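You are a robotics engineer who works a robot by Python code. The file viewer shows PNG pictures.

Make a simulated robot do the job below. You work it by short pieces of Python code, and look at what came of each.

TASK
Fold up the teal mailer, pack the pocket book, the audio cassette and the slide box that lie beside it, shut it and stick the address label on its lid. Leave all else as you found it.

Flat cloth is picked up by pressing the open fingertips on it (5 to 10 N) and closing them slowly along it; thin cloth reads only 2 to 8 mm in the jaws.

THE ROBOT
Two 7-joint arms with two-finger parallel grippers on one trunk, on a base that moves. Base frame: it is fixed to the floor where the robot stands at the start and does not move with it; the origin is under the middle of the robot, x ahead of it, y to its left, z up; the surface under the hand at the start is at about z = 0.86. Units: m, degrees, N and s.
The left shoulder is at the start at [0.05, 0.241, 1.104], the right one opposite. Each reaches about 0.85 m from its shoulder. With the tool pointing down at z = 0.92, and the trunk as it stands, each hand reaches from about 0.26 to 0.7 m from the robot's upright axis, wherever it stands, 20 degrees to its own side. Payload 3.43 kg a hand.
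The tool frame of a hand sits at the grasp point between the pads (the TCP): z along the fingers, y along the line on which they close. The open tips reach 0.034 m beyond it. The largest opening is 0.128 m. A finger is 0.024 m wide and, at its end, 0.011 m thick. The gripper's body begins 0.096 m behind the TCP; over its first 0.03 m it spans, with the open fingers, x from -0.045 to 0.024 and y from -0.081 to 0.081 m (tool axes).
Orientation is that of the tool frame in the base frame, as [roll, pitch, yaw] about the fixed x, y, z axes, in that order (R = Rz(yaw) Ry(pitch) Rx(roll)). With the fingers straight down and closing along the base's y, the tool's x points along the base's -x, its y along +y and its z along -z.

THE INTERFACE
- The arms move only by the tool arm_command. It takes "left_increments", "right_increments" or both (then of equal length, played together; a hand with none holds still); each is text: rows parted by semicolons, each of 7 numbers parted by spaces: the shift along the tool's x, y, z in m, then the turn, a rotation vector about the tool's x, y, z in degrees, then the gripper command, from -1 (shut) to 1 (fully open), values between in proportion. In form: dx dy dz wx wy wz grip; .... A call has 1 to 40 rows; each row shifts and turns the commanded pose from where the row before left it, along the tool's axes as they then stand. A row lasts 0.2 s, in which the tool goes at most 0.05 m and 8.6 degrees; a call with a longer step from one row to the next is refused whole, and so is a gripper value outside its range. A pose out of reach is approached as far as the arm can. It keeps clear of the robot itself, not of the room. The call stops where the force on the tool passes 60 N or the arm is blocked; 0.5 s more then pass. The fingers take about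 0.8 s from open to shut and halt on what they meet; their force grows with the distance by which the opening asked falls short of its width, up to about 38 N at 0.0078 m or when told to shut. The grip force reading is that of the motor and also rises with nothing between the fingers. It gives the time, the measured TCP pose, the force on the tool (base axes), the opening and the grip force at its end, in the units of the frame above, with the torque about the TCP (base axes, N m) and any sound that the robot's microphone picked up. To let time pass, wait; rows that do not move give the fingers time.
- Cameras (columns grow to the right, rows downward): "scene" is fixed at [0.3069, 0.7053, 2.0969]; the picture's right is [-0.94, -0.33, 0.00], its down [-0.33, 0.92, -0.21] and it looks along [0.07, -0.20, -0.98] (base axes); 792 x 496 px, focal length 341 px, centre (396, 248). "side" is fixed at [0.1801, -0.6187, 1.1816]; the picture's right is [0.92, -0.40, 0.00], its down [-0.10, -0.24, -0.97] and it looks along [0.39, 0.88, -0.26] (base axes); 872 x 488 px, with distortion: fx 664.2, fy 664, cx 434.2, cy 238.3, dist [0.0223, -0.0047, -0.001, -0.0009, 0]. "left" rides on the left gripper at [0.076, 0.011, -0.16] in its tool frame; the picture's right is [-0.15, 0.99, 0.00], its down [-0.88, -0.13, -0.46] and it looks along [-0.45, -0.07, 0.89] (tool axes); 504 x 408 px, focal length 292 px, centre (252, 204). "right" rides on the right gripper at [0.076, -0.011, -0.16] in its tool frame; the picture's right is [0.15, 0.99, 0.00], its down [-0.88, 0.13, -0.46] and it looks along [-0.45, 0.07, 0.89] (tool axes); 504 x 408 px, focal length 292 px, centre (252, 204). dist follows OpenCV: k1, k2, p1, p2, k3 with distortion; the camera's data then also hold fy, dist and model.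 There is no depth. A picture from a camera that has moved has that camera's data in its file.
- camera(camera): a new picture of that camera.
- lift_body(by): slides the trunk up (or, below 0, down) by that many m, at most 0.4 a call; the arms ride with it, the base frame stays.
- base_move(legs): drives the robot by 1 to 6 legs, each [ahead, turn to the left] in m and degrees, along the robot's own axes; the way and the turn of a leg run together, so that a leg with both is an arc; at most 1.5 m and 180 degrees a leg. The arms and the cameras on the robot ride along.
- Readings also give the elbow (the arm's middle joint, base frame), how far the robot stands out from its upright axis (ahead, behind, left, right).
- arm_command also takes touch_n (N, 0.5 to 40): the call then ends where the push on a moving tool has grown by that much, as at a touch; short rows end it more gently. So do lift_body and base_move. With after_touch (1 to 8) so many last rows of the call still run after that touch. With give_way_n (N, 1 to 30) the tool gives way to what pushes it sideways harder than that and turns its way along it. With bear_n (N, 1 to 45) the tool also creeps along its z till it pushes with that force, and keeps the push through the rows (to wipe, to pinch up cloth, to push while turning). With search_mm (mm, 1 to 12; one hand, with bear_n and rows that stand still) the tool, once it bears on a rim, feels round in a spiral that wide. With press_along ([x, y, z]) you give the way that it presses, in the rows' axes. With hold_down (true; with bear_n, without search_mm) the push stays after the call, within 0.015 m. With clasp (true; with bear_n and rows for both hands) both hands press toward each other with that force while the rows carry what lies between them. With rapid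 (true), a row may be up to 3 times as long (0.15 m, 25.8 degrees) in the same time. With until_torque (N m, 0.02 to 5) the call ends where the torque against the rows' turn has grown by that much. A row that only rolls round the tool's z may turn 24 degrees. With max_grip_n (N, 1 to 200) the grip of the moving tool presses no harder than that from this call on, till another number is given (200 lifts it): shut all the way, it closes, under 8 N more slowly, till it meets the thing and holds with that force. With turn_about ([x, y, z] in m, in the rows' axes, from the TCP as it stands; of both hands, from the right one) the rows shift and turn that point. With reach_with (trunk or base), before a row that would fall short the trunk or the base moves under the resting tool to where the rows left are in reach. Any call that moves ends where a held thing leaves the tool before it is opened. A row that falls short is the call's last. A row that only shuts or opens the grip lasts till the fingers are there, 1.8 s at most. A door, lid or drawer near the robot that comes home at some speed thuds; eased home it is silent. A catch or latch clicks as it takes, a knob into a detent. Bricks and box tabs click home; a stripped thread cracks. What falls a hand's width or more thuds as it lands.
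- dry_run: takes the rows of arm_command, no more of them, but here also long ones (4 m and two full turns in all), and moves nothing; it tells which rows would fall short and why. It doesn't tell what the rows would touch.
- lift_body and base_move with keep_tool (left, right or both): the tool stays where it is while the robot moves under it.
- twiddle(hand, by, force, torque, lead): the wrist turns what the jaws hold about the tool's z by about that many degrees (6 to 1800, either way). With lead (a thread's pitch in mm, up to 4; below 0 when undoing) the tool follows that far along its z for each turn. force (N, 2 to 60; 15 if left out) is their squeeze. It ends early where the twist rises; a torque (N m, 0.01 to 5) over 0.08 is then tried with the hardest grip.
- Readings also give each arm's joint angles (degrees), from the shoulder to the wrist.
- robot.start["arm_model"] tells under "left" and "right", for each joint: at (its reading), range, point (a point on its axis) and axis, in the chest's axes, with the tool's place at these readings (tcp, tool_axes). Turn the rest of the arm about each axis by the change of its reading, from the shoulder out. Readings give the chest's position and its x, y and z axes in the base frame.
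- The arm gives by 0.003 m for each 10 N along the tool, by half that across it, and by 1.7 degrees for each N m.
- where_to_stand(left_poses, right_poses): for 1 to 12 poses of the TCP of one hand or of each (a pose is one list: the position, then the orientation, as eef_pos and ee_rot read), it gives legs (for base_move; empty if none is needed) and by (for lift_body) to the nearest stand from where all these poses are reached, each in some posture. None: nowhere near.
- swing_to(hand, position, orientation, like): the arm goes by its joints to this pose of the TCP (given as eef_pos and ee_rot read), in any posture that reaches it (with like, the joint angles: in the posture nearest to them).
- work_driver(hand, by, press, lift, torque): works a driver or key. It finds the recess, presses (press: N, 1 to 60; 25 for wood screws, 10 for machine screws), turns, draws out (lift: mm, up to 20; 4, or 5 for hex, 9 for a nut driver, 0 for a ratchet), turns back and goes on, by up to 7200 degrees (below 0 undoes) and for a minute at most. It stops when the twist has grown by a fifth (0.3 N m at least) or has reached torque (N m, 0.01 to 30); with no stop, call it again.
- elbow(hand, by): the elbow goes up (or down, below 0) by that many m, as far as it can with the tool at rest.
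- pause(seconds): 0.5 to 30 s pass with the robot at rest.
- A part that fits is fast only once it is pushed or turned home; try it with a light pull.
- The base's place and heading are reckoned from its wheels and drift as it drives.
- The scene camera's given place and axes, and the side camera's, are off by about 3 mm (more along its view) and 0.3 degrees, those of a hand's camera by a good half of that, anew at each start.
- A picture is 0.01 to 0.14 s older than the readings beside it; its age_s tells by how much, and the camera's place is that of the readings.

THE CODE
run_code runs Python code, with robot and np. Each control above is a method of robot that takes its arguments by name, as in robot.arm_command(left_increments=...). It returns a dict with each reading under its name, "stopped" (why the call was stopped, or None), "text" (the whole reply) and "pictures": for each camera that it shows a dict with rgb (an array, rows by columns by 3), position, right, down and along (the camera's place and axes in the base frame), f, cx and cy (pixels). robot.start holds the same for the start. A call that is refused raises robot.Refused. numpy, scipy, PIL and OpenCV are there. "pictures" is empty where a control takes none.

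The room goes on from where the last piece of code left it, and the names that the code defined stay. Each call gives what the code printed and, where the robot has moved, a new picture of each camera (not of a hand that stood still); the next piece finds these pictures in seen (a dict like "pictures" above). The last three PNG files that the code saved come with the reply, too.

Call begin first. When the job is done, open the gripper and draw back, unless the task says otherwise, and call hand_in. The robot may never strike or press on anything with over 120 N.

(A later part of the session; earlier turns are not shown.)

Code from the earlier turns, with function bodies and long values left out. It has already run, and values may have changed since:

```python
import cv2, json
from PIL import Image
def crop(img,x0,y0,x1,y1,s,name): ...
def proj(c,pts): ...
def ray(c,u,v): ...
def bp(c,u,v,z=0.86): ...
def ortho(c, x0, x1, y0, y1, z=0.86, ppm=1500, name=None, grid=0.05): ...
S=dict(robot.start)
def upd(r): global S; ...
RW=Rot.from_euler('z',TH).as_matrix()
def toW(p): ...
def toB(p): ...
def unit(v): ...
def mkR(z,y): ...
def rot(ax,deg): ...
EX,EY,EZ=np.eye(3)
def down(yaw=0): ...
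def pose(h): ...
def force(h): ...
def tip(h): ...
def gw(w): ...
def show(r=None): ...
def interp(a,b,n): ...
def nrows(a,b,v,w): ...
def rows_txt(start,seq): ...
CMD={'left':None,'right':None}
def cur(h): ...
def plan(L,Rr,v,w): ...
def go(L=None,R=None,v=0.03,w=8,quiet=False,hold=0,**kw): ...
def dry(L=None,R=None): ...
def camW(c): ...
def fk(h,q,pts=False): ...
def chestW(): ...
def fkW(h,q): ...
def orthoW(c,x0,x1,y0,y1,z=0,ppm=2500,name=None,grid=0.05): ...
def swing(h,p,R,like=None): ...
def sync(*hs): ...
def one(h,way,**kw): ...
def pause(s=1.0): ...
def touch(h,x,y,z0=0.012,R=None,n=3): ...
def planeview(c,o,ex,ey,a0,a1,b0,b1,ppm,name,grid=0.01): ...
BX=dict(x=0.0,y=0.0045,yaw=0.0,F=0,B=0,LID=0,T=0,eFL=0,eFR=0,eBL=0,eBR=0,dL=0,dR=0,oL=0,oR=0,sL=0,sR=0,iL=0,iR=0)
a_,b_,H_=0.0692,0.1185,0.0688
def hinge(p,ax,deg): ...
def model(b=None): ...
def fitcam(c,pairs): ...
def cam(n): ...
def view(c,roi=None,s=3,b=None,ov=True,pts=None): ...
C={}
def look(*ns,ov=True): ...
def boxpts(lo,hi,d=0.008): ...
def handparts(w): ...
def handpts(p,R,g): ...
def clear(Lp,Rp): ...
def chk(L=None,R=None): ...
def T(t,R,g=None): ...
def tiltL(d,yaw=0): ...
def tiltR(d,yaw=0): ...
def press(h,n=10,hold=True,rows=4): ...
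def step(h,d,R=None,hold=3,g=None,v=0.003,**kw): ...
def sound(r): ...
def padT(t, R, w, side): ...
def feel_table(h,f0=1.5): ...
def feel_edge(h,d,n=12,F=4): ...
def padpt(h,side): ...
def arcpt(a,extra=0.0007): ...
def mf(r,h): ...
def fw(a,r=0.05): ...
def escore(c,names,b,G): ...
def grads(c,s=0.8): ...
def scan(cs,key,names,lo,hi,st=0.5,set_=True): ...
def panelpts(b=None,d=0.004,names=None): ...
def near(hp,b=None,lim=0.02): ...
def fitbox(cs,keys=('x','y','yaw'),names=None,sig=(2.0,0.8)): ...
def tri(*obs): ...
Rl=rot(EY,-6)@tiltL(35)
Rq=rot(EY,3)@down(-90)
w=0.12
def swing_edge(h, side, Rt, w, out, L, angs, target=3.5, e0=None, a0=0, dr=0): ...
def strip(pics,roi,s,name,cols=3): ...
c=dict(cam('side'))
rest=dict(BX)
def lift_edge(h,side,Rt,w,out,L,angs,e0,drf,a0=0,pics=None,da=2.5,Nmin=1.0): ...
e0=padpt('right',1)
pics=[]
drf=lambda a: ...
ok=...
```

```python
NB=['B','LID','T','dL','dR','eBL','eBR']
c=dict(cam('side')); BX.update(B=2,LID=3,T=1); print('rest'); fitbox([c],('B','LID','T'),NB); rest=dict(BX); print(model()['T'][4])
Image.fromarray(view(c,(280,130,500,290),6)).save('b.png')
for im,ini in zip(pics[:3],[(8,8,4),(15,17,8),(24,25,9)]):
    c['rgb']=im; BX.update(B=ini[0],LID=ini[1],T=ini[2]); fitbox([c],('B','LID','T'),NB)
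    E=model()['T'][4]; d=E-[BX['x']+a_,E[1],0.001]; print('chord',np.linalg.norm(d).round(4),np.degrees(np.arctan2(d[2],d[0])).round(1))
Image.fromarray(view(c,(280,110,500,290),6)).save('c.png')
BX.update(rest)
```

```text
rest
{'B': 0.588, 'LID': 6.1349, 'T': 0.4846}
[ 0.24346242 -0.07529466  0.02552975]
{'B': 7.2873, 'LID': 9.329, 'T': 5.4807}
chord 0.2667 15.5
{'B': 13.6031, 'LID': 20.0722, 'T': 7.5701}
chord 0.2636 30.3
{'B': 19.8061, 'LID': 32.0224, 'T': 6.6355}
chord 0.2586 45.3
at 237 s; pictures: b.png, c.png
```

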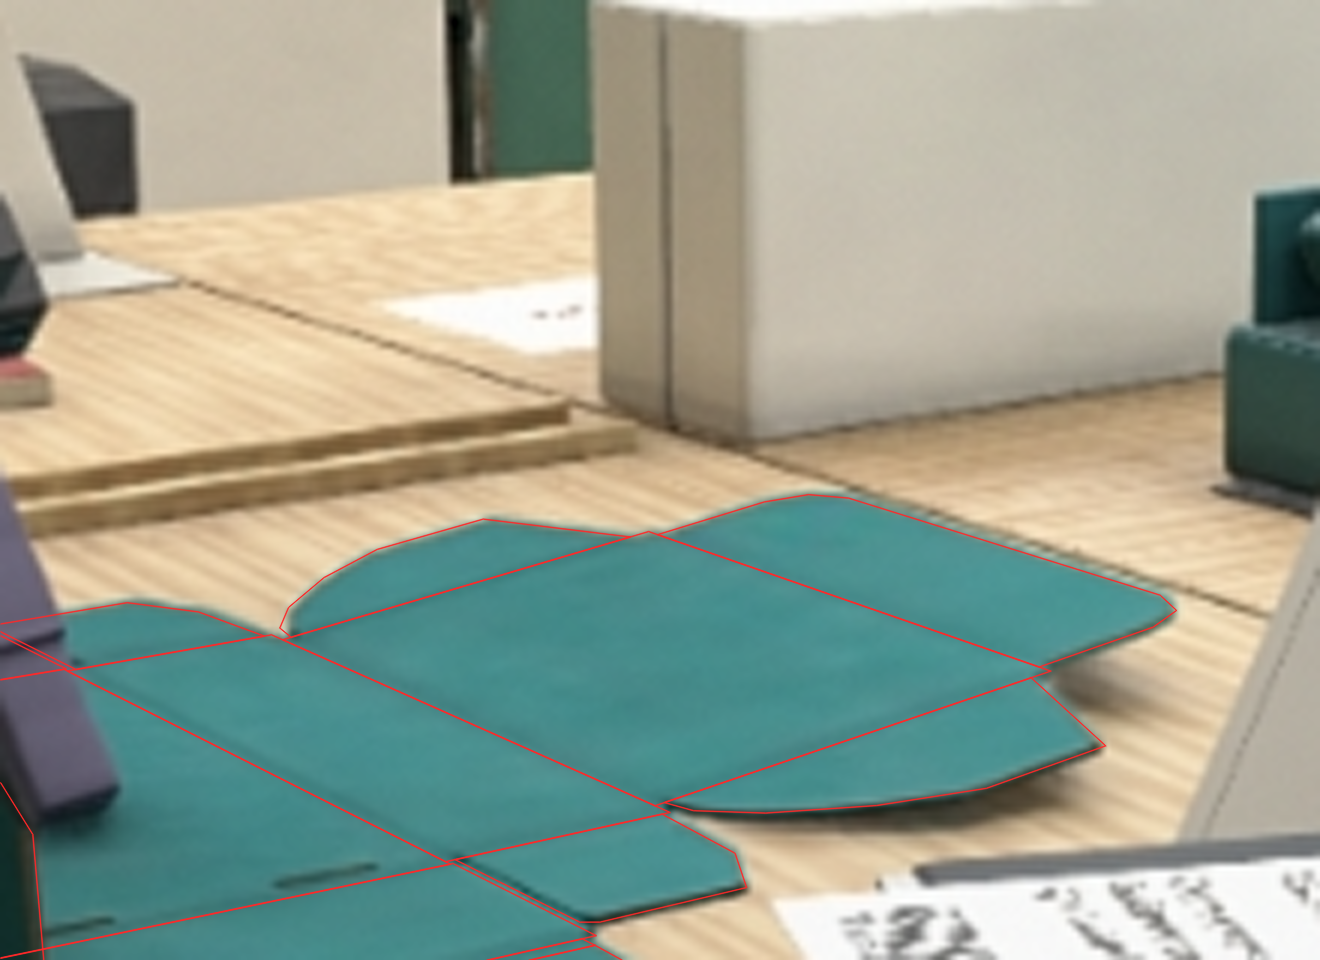

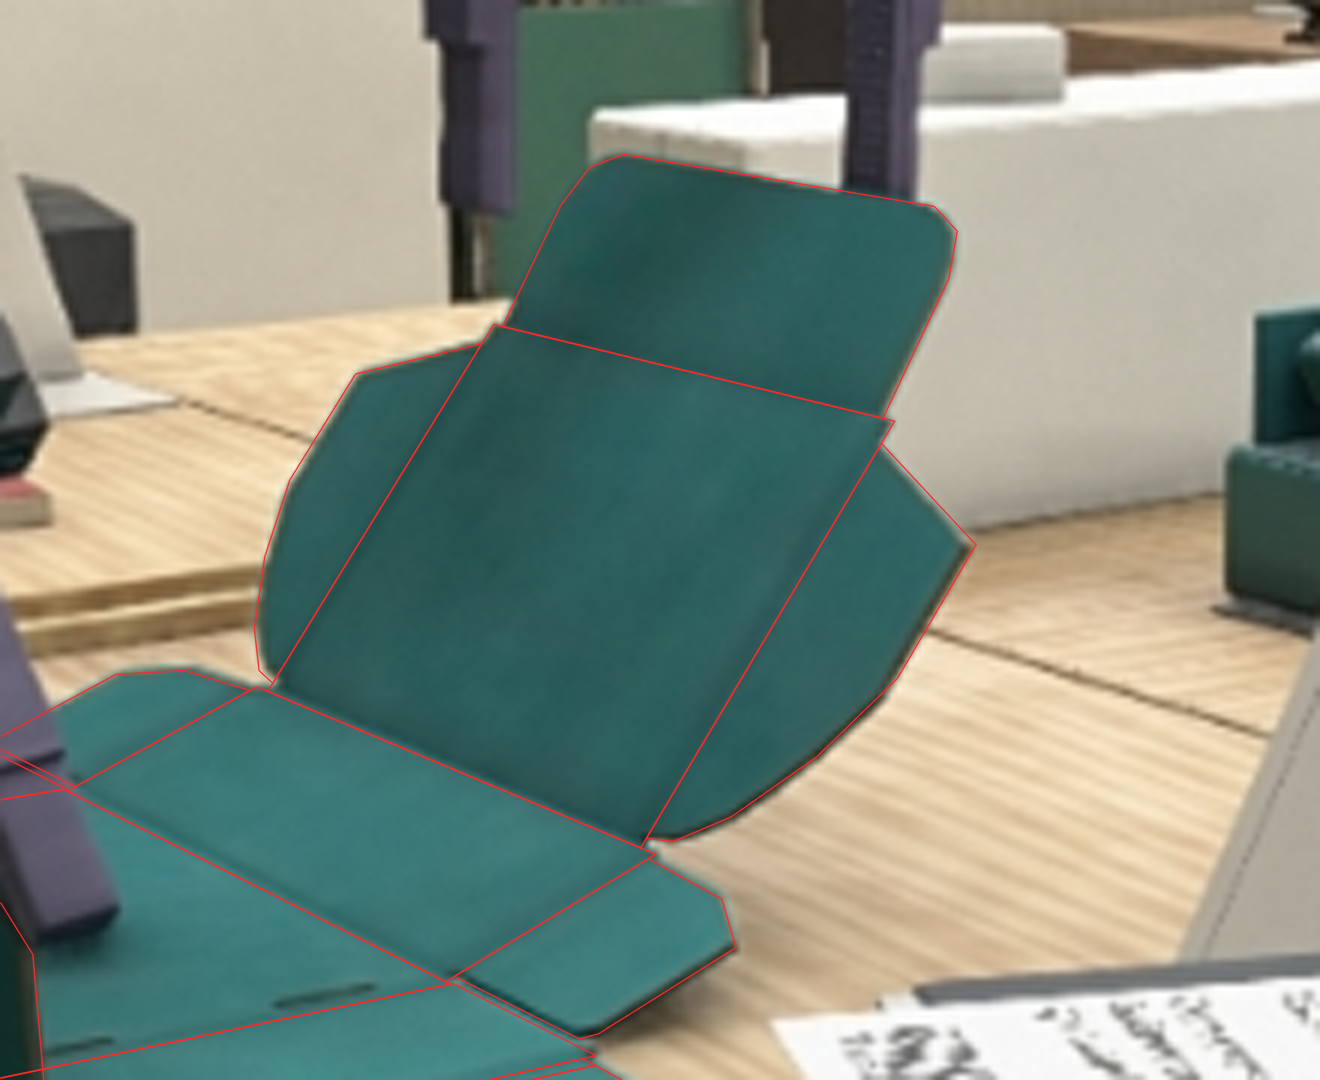

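```python
def boxM(b=None):
    b=b or BX; M=np.eye(4); M[:3,:3]=rot(EZ,b['yaw']); M[:3,3]=[b['x'],b['y'],0]; return M
def app(M,hp): return (M[:3,:3]@hp[0]+M[:3,3],M[:3,:3]@hp[1],hp[2])
def mkRx(z,x):
    z=unit(z); x=np.asarray(x,float); x=unit(x-(x@z)*z); return np.stack([x,np.cross(z,x),z],1)
be=np.radians(63)
Rg=mkRx([0,-np.sin(be),-np.cos(be)],[0,0,1])
model(); MF=model.M['F']@np.linalg.inv(hinge([-a_,0,0.001],EY,90))   # box frame with the front wall upright
tipg=np.array([-a_,0.07,0.033])
G0=app(MF,T(tipg,Rg,gw(0.04))); Gpre=app(MF,T(tipg+[0,0.02,0.07],Rg,gw(0.04)))
def tiltM(phi): return boxM()@hinge([a_,0,0.001],EY,phi)@np.linalg.inv(boxM())
Rh=mkRx([-0.47,0.42,-0.78],[-1,0,0]); Hh=T([BX['x']+0.113,0.0,0.010],Rh,-1)
Lw=[T([-0.092,-0.03,0.06],Rl),T([-0.1,0.06,0.11],Rl),Gpre,G0]+[app(tiltM(p),G0) for p in(25,50,75,98)]
dry(L=Lw)
Rw=[T([0.08,-0.06,0.2],down(-45),-1),T([0.03,0,0.08],Rh,-1),Hh]
dry(R=Rw)
for ph in(0,50,75,90,98):
    g=app(tiltM(ph),(G0[0],G0[1],-1)); Mi=np.linalg.inv(tiltM(ph)); b={**BX,'B':ph,'LID':6}
    print(ph,near(app(Mi,g),b),near(app(Mi,Hh),b),clear(g,Hh),handpts(*g)[1][:,2].min().round(3))
print(near(Gpre),near(G0)); print(Hh[0]-0.236*Rh[:,2])
```

```text
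every row is in reach
every row is in reach
0 ['f-F 0', 'f-eFL 0'] ['f-B 1', 'f-LID 12'] 0.176 0.05
50 ['f-F 0', 'f-eFL 0'] ['f-B 1', 'f-LID 12'] 0.147 0.08
75 ['f-F 0', 'f-eFL 0'] ['f-B 1', 'f-LID 12'] 0.099 0.071
90 ['f-F 0', 'f-eFL 0'] ['BODY-F 15', 'f-B 1', 'f-LID 12'] 0.073 0.06
98 ['f-F 0', 'f-eFL 0'] ['f-F 8', 'BODY-F 1', 'f-B 1', 'f-LID 12', 'BODY-eFR 14', 'BODY-table 4'] 0.065 0.043
[] []
[ 0.14733987 -0.11307819  0.22000234]
at 237 s; pictures: scene, side
```

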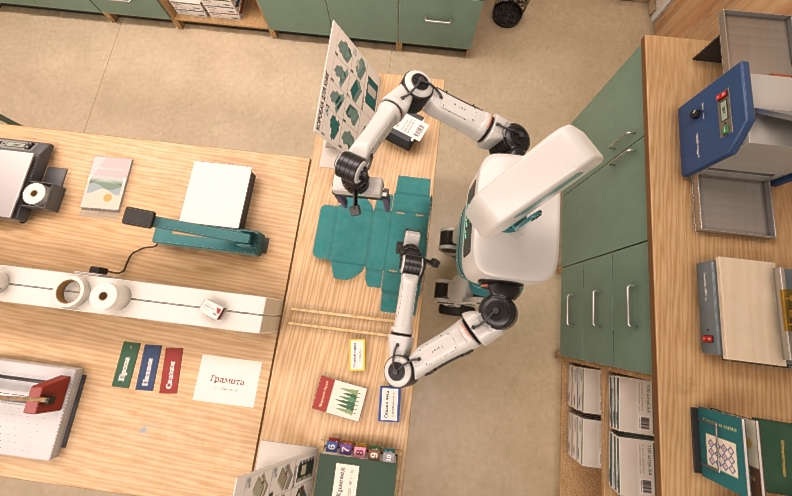

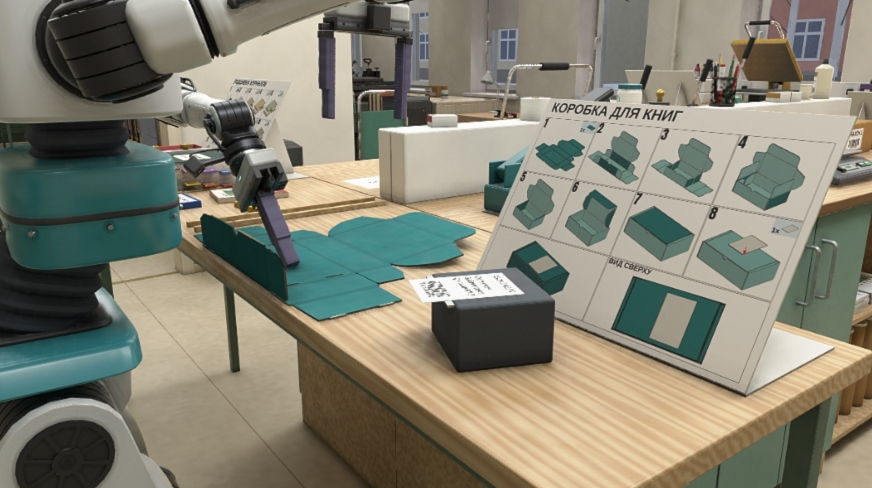

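```python
Rh=mkRx([-0.58,0.42,-0.70],[-1,-0.25,0]); Hh=T([BX['x']+0.100,0.0,0.011],Rh,-1)
for ph in(0,75,90):
    g=app(tiltM(ph),(G0[0],G0[1],-1)); Mi=np.linalg.inv(tiltM(ph)); b={**BX,'B':ph,'LID':6}
    print(ph,near(app(Mi,Hh),b),clear(g,Hh))
print('wrist',Hh[0]-0.236*Rh[:,2]); f_=handpts(*Hh)[0]; print('low',f_[f_[:,2].argmin()]-[BX['x']+a_,0,0])
Rw=[T([0.08,-0.06,0.2],down(-45),-1),T([0.03,0,0.08],Rh,-1),(Hh[0]+[0,0,0.012],Rh,-1)]
r=dry(R=Rw)
Lw=[T([-0.092,-0.03,0.06],Rl),T([-0.1,0.06,0.12],Rl,gw(0.04)),Gpre]
if 'every row' in r['text']:
    go(L=Lw[:2],quiet=True); sync('left'); go(L=Lw[2:],hold=2); chk(R=Rw); go(R=Rw)
look('side','left')
```

```text
0 ['f-B 0', 'f-LID 20'] 0.164
75 ['f-B 0', 'f-LID 20'] 0.101
90 ['f-base 19', 'BODY-F 9', 'f-B 0', 'f-LID 20', 'BODY-eFR 15'] 0.08
wrist [ 0.16418122 -0.11324157  0.19973595]
low [ 0.04241067 -0.00251535 -0.00012948]
every row is in reach
t 242.1 stopped None []
  l tcp [-0.1624  0.1251  0.1178] tip [-0.162   0.0949  0.1022] z [ 0.01 -0.89 -0.46] y [-1.   -0.   -0.03] F [-0.5 -0.5 -0.2] w 0.04 J [ 56  94 -86 143 -44  34 -86]
  r tcp [ 0.0463 -0.0397  0.2627] tip [ 0.0443 -0.0396  0.2288] z [-0.06  0.   -1.  ] y [ 1.    0.   -0.06] F [-1.1  0.2  0. ] w 0.12 J [108  15 -85  82 -71 103 -20]
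min clearance 0.173 at 24 of 26 body zmin {'right': np.float64(0.048)}
t 247.2 stopped None []
  l tcp [-0.1628  0.1251  0.1177] tip [-0.1623  0.0948  0.1021] z [ 0.01 -0.89 -0.46] y [-1.   -0.   -0.03] F [ 0.3 -0.3  0.2] w 0.04 J [ 56  93 -86 142 -44  34 -86]
  r tcp [ 0.0266 -0.0137  0.0466] tip [0.0069 0.0004 0.0228] z [-0.58  0.42 -0.7 ] y [-0.19  0.76  0.61] F [-0.6 -0.1  0. ] w 0.0003 J [  70   15  -78   61  -65   95 -159]
at 247 s; pictures: scene, right, left, side, a.png, b.png
```

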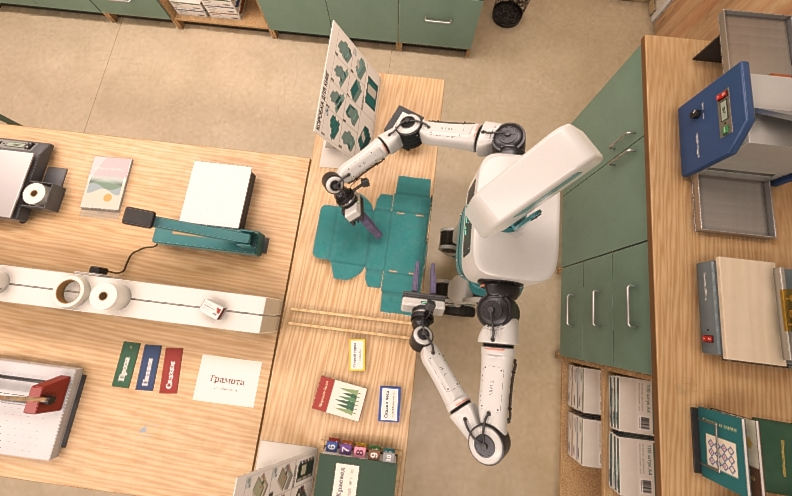

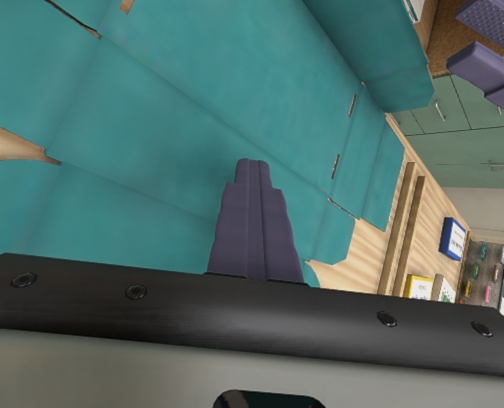

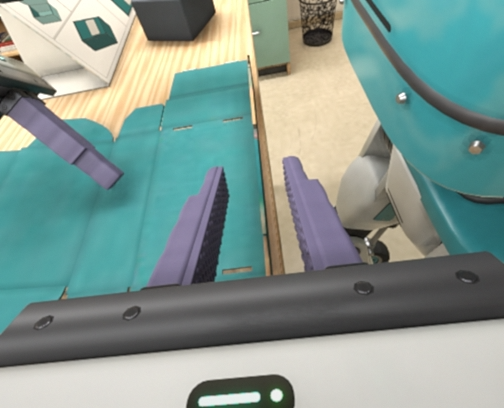

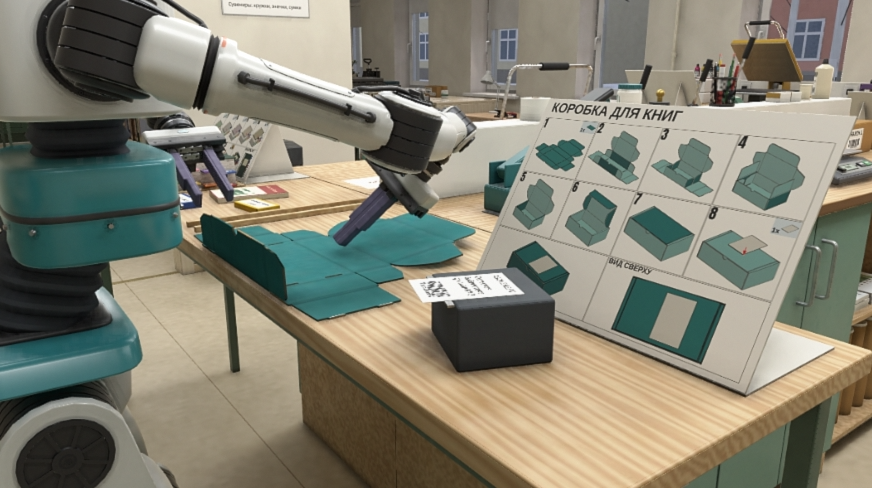

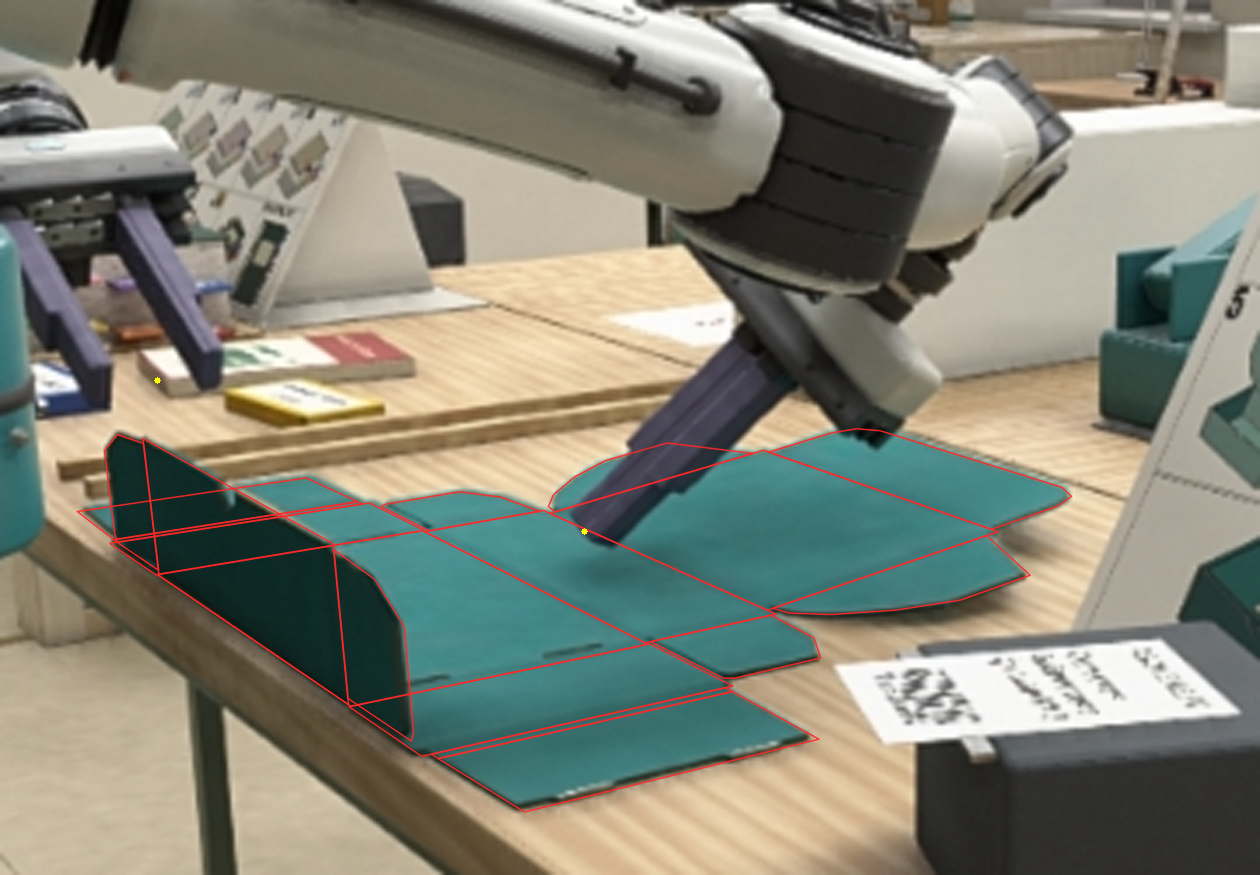

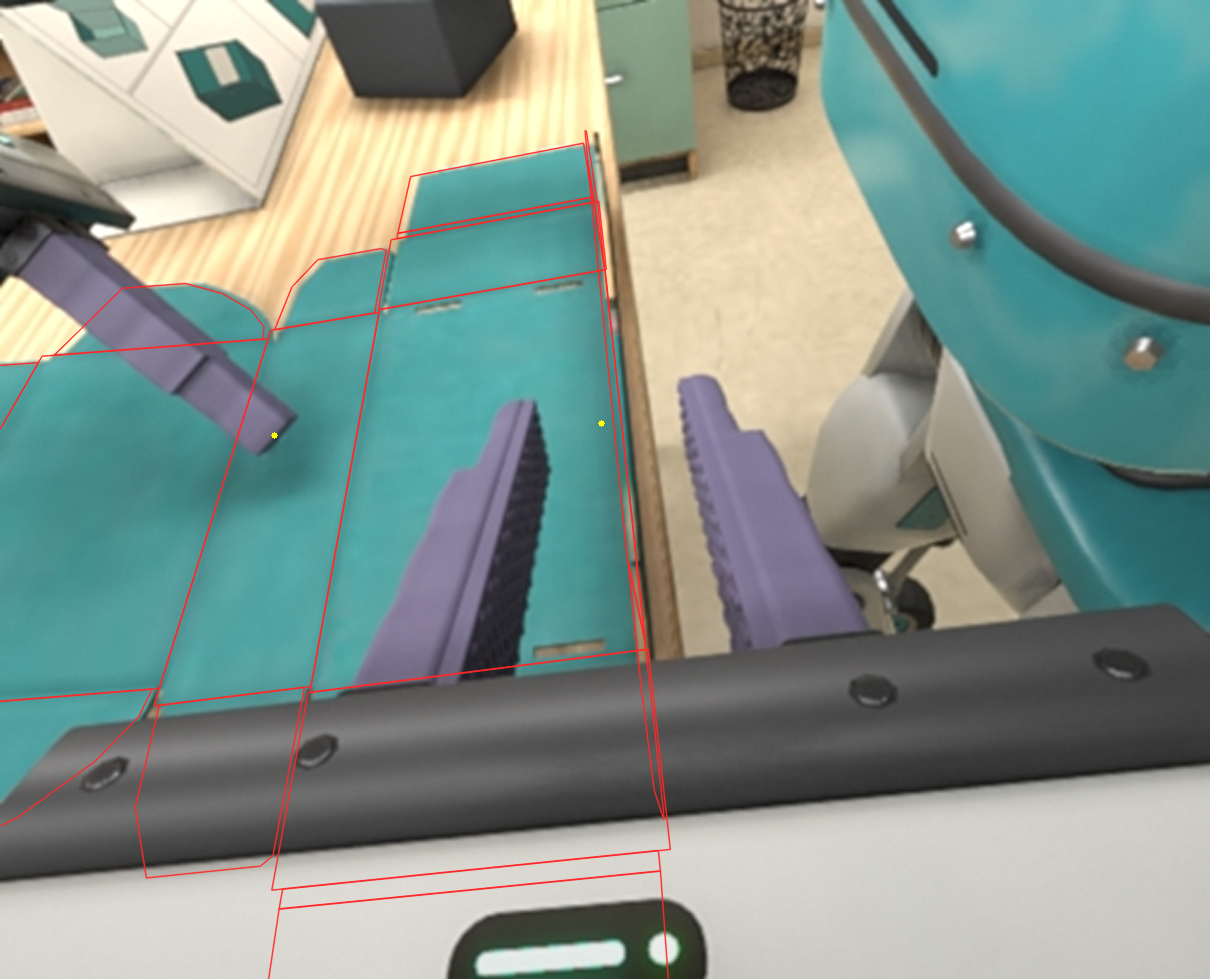

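```python
go(L=[G0],v=0.015,hold=1,quiet=True)
r=go(L=[(G0[0],G0[1],-1)],hold=6,max_grip_n=25); print(S['left_finger_force'],mf(r,'left'))
go(R=[(Hh[0]+[0,0,-0.008],Rh,-1)],v=0.002,touch_n=3,quiet=True)
press('right',25)
Gc=(G0[0],G0[1],-1)
def tipto(a0,a1,st=3):
    n=max(1,int(abs(a1-a0)/st)); r=go(L=[app(tiltM(p),Gc) for p in np.linspace(a0,a1,n+1)[1:]],hold=3,quiet=True)
    print(a1,'L',mf(r,'left'),(RW.T@np.array(S['left_torque'])).round(2),'R',mf(r,'right'),r['stopped'],np.linalg.norm(pose('left')[0]-CMD['left'][0]).round(4) if CMD['left'] else '')
tipto(0,15); tipto(15,30)
look('side','left',ov=False)
```

```text
t 251.8 stopped None []
  l tcp [-0.1626  0.1062  0.0481] tip [-0.1622  0.076   0.0325] z [ 0.01 -0.89 -0.46] y [-1.    0.   -0.03] F [-0.2 -0.9  0.4] w 0.0028 J [ 47  83 -92 136 -48  25 -93]
  r tcp [ 0.0268 -0.0138  0.0466] tip [0.007  0.0004 0.0229] z [-0.58  0.42 -0.7 ] y [-0.19  0.76  0.62] F [0.1 0.8 0.2] w 0.0003 J [  71   15  -78   60  -65   95 -159]
22.8 [0.  0.1 0. ]
t 254.8 stopped None []
  l tcp [-0.1636  0.1066  0.0488] tip [-0.1631  0.0764  0.0332] z [ 0.02 -0.89 -0.46] y [-1.   -0.   -0.03] F [ 0.7  1.  -0.5] w 0.0028 J [ 47  83 -92 135 -48  25 -93]
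  r tcp [ 0.0277 -0.0147  0.0337] tip [ 0.0076 -0.0003  0.0103] z [-0.59  0.42 -0.69] y [-0.19  0.76  0.63] F [-2.7 -4.4 24.5] w 0.0003 J [  69   14  -78   58  -65   95 -162]
15 L [ 2.4  0.8 -2.2] [ 0.08 -0.16 -0.01] R [-2.5 -4.7 24.2] None 0.0019
30 L [-1.9 -1.5 -1.4] [0.03 0.05 0.05] R [-2.3 -4.2 23.5] None 0.0013
at 258 s; pictures: scene, right, left, side, a.png, b.png
```

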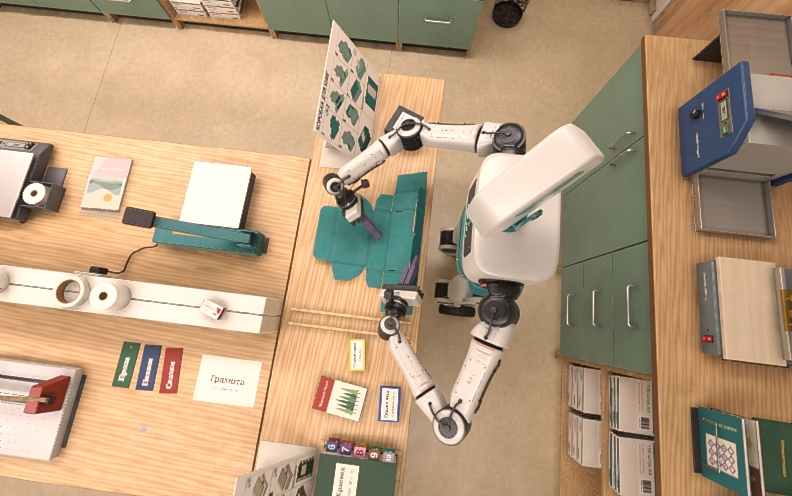

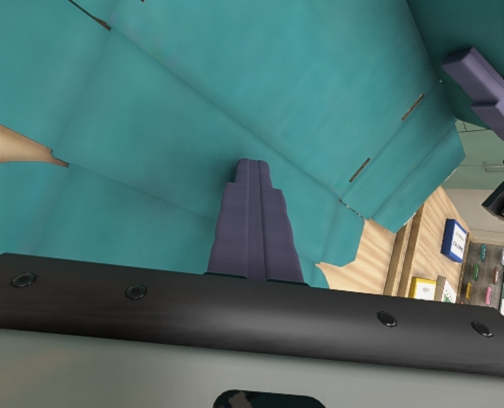

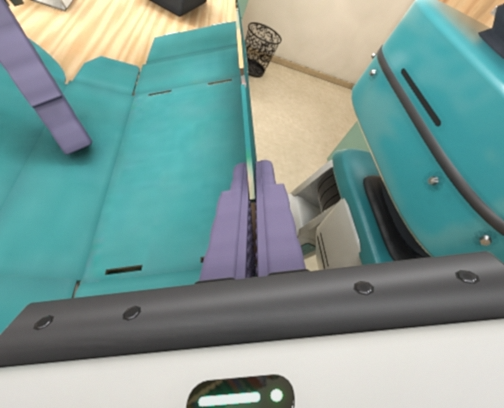

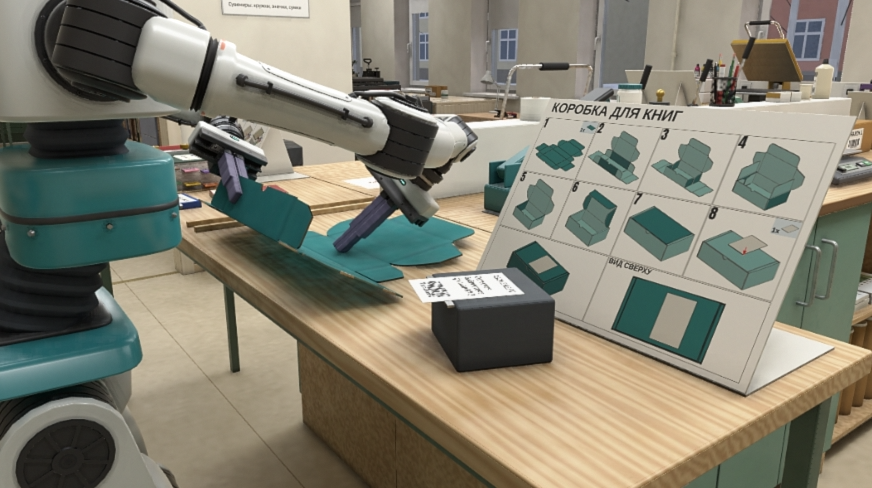

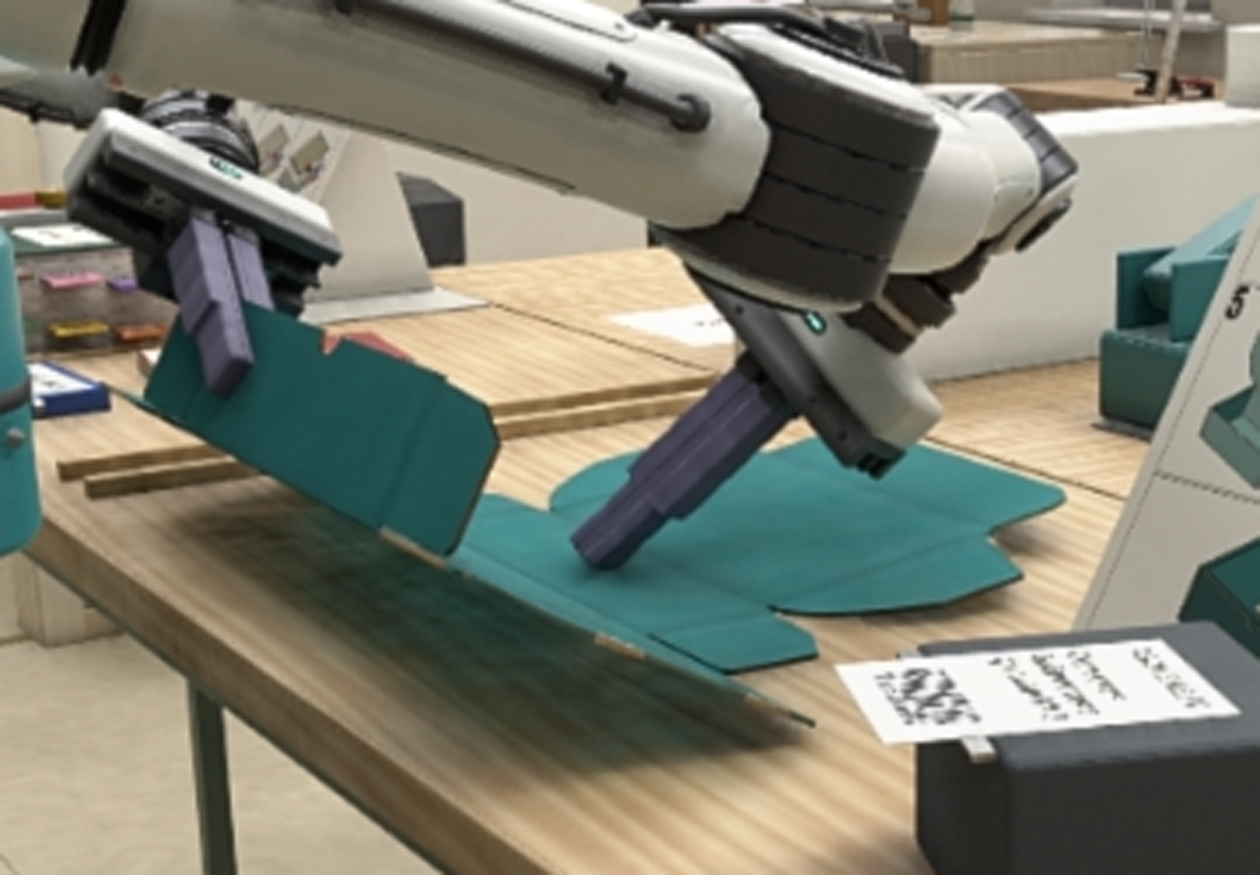

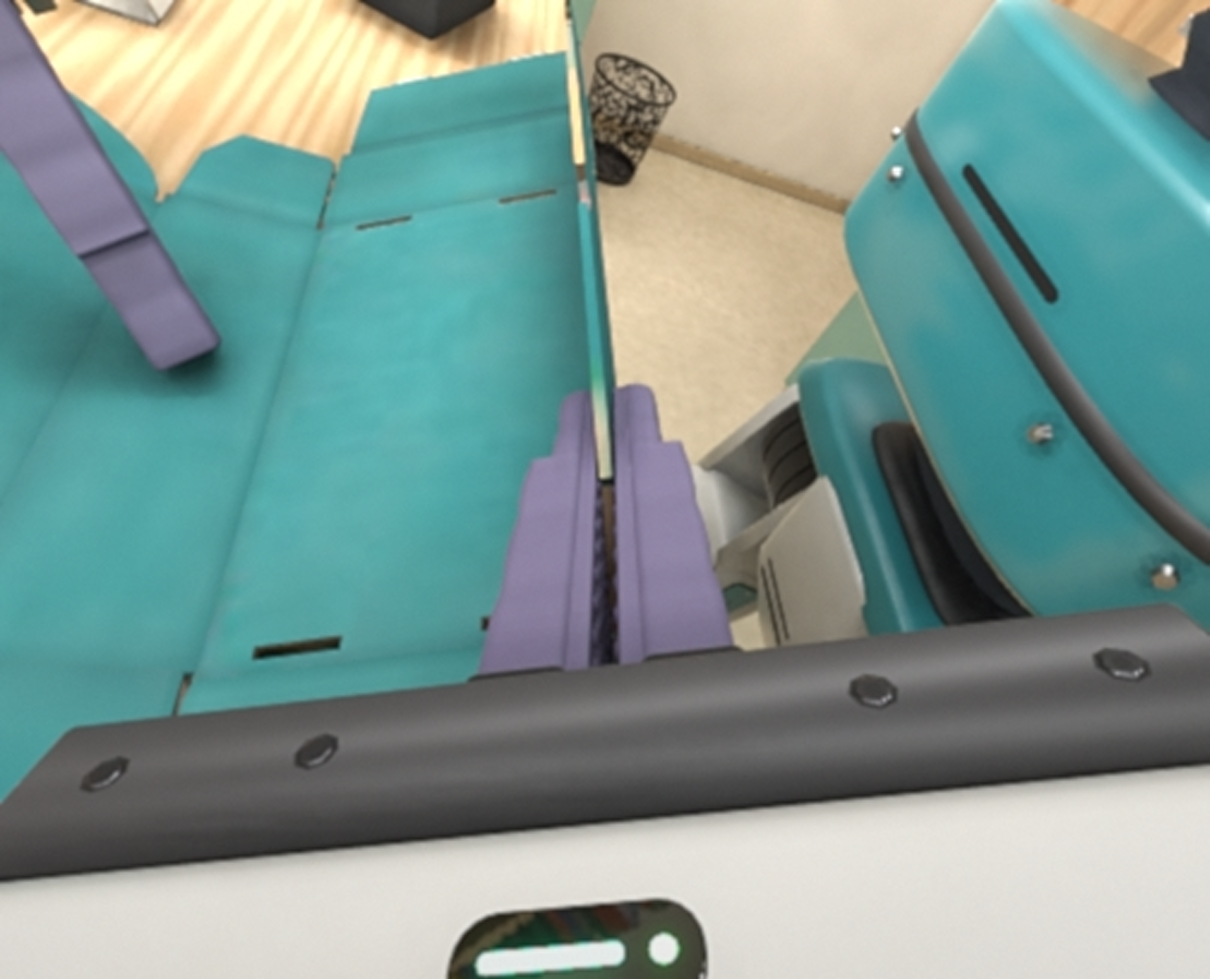

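```python
print(toW(S['right_elbow']).round(3),toW(S['left_elbow']).round(3))
tipto(30,50); tipto(50,65)
print(toW(S['right_elbow']).round(3),toW(S['left_elbow']).round(3)); show()
```

```text
[-0.065 -0.3    0.229] [-0.261  0.533  0.286]
50 L [-0.7  1.4 -1.9] [-0.   -0.1   0.01] R [-2.1 -4.7 23.9] None 0.0022
65 L [-0.8  0.6 -2.1] [-0.09 -0.08  0.01] R [-2.3 -4.7 25.2] None 0.0022
[-0.066 -0.299  0.233] [-0.18   0.49   0.267]
t 261.8 stopped None []
  l tcp [-0.0413  0.1065  0.1482] tip [-0.0551  0.0763  0.1411] z [-0.41 -0.89 -0.21] y [-0.45 -0.    0.89] F [-1.5 -0.3 -1.8] w 0.0028 J [ 67  58 -85  96 -22  73 -34]
  r tcp [ 0.0279 -0.0146  0.0337] tip [ 0.0078 -0.0002  0.0103] z [-0.59  0.42 -0.69] y [-0.19  0.75  0.63] F [-2.4 -4.5 24.8] w 0.0003 J [  69   14  -78   57  -65   95 -162]
at 262 s; pictures: scene, left, side
```

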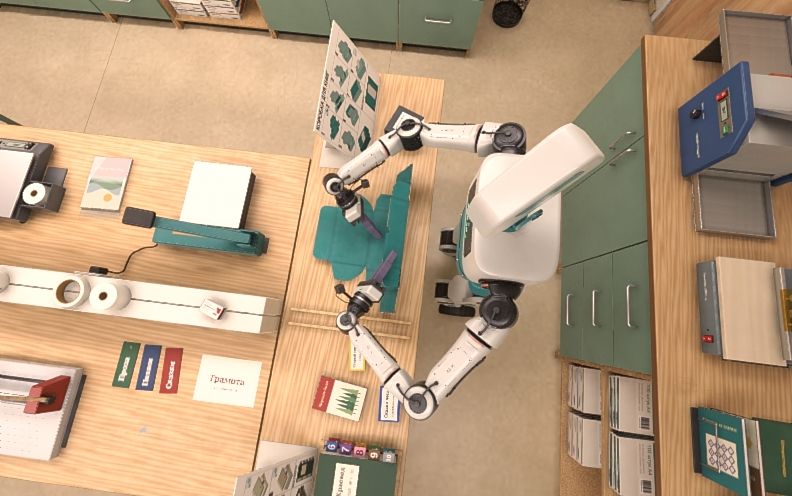

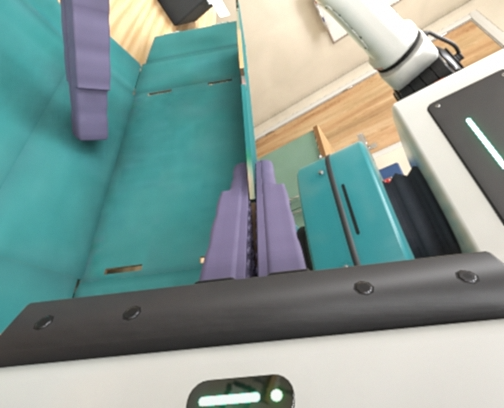

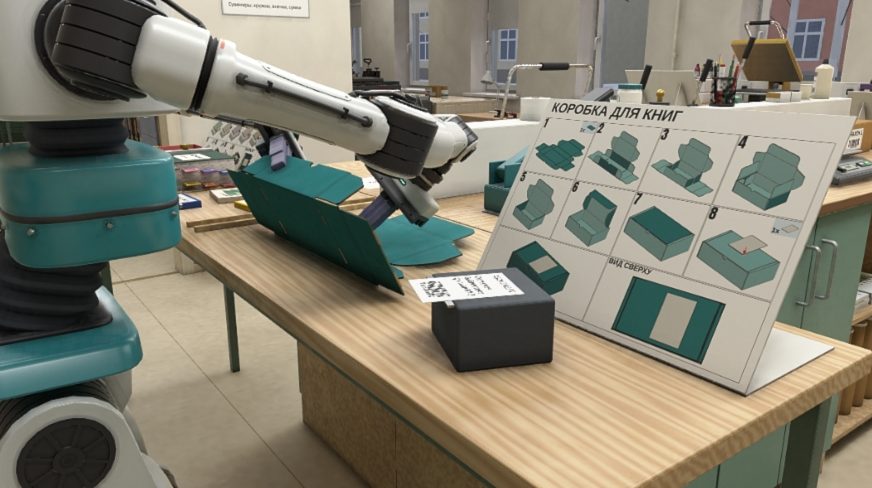

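```python
tipto(65,79); tipto(79,88)
c1=cam('side'); Image.fromarray(view(c1,(170,90,530,340),3.5,ov=False)).save('c.png')
tipto(88,58)
p,R,g=cur('right')
go(R=[(p+[0,0,0.03],R),(p+[0,-0.02,0.12],R)],v=0.02,quiet=True); sync('right')
go(R=[T([-0.02,-0.25,0.25],tiltR(10))])
look('side',ov=False)
```

```text
79 L [-1.1  2.7 -1.6] [ 0.02 -0.11  0.02] R [-2.2 -5.3 25.7] None 0.0034
88 L [-0.9  0.1 -2.6] [-0.02 -0.16 -0.31] R [-2.3 -4.8 25.3] None 0.0027
58 L [ 3.  -1.7 -5.7] [ 0.11 -0.3  -0.07] R [-2.8 -4.4 25.7] None 0.0037
t 271.5 stopped None []
  l tcp [-0.0553  0.1071  0.1474] tip [-0.0684  0.0769  0.139 ] z [-0.38 -0.89 -0.25] y [-0.54  0.    0.84] F [1.  0.3 0.2] w 0.0028 J [ 67  61 -85 102 -25  69 -38]
  r tcp [-0.0178 -0.2562  0.282 ] tip [-0.0177 -0.2502  0.2485] z [ 0.    0.18 -0.98] y [0.   0.98 0.18] F [ 0.5 -0.4  0.3] w 0.0003 J [  98   60  -66  110  -68  109 -123]
at 271 s; pictures: scene, right, left, side, c.png, a.png
```

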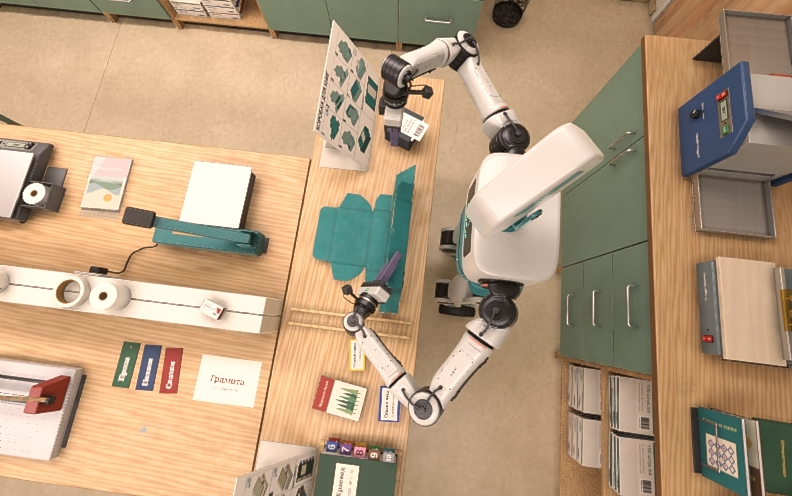

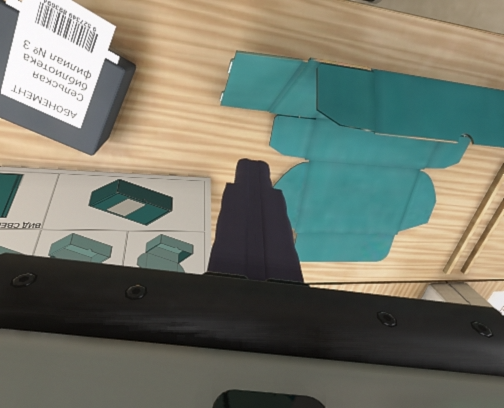

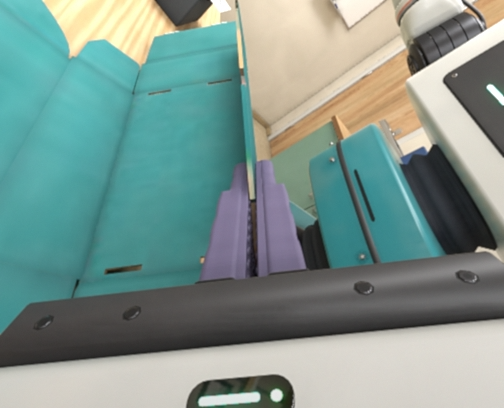

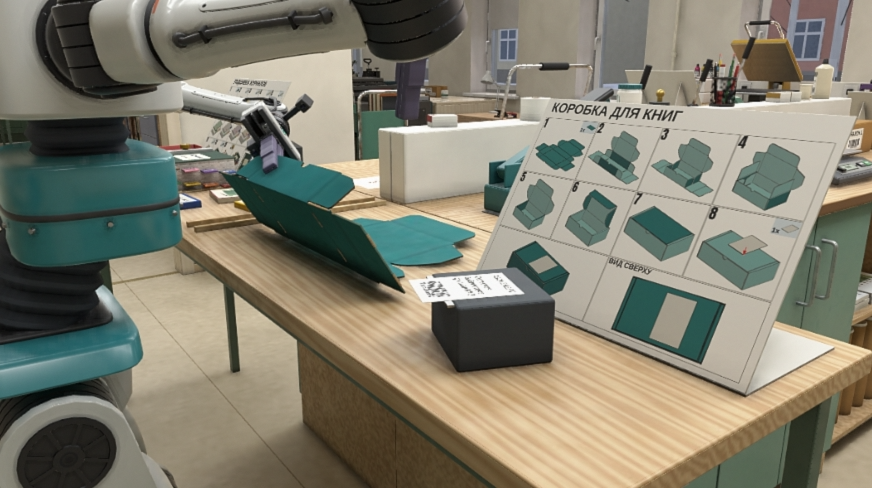

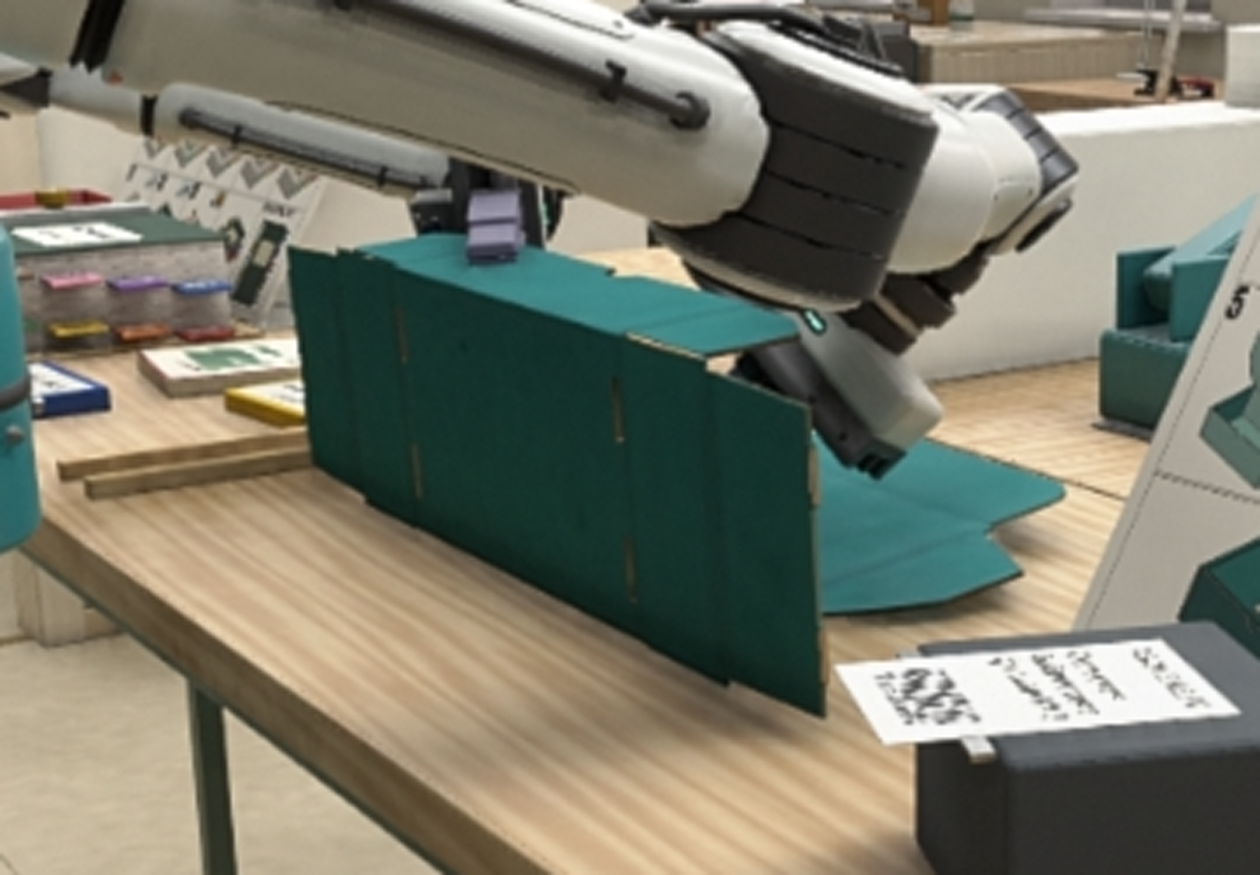

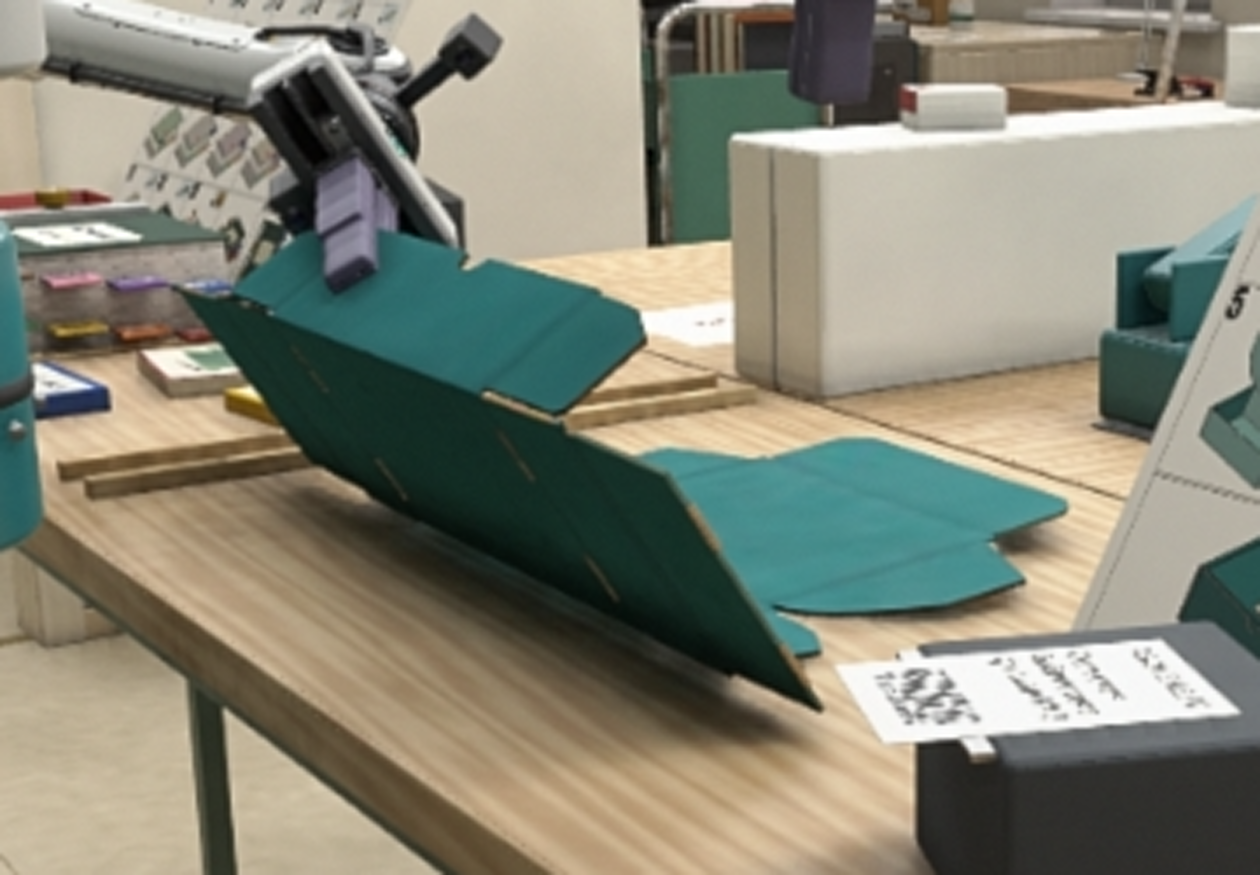

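```python
def shiftM(d): M=np.eye(4); M[:3,3]=d; return M
r=go(L=[app(shiftM([0.02*(1-p/58),0,0])@tiltM(p),Gc) for p in np.linspace(58,0,16)[1:]],hold=2,quiet=True); print(mf(r,'left'))
p,R,g=cur('left')
go(L=[(p,R,gw(0.035))],hold=4,quiet=True)
go(L=[(p+[0,0.03,0.08],R),(p+[0.02,0.16,0.12],R)],quiet=True)
BX['x']+=0.02; BX.update(B=52,LID=4,T=0)
C['side']=cam('side');C['scene']=cam('scene'); fitbox([C['side'],C['scene']],('x','y','yaw'),['base','F','oL','iL','oR','iR','eFL','eFR'])
print(scan([C['side'],C['scene']],'B',NB,35,70,1)); fitbox([C['side'],C['scene']],('B','LID','T','F'))
look('scene','side')
```

```text
[0.  0.3 0. ]
{'x': -0.0724, 'y': 0.01, 'yaw': 0.0951}
48.0
{'B': 44.9607, 'LID': 8.6629, 'T': -1.2544, 'F': 89.0132}
at 279 s; pictures: scene, left, side, a.png, b.png
```

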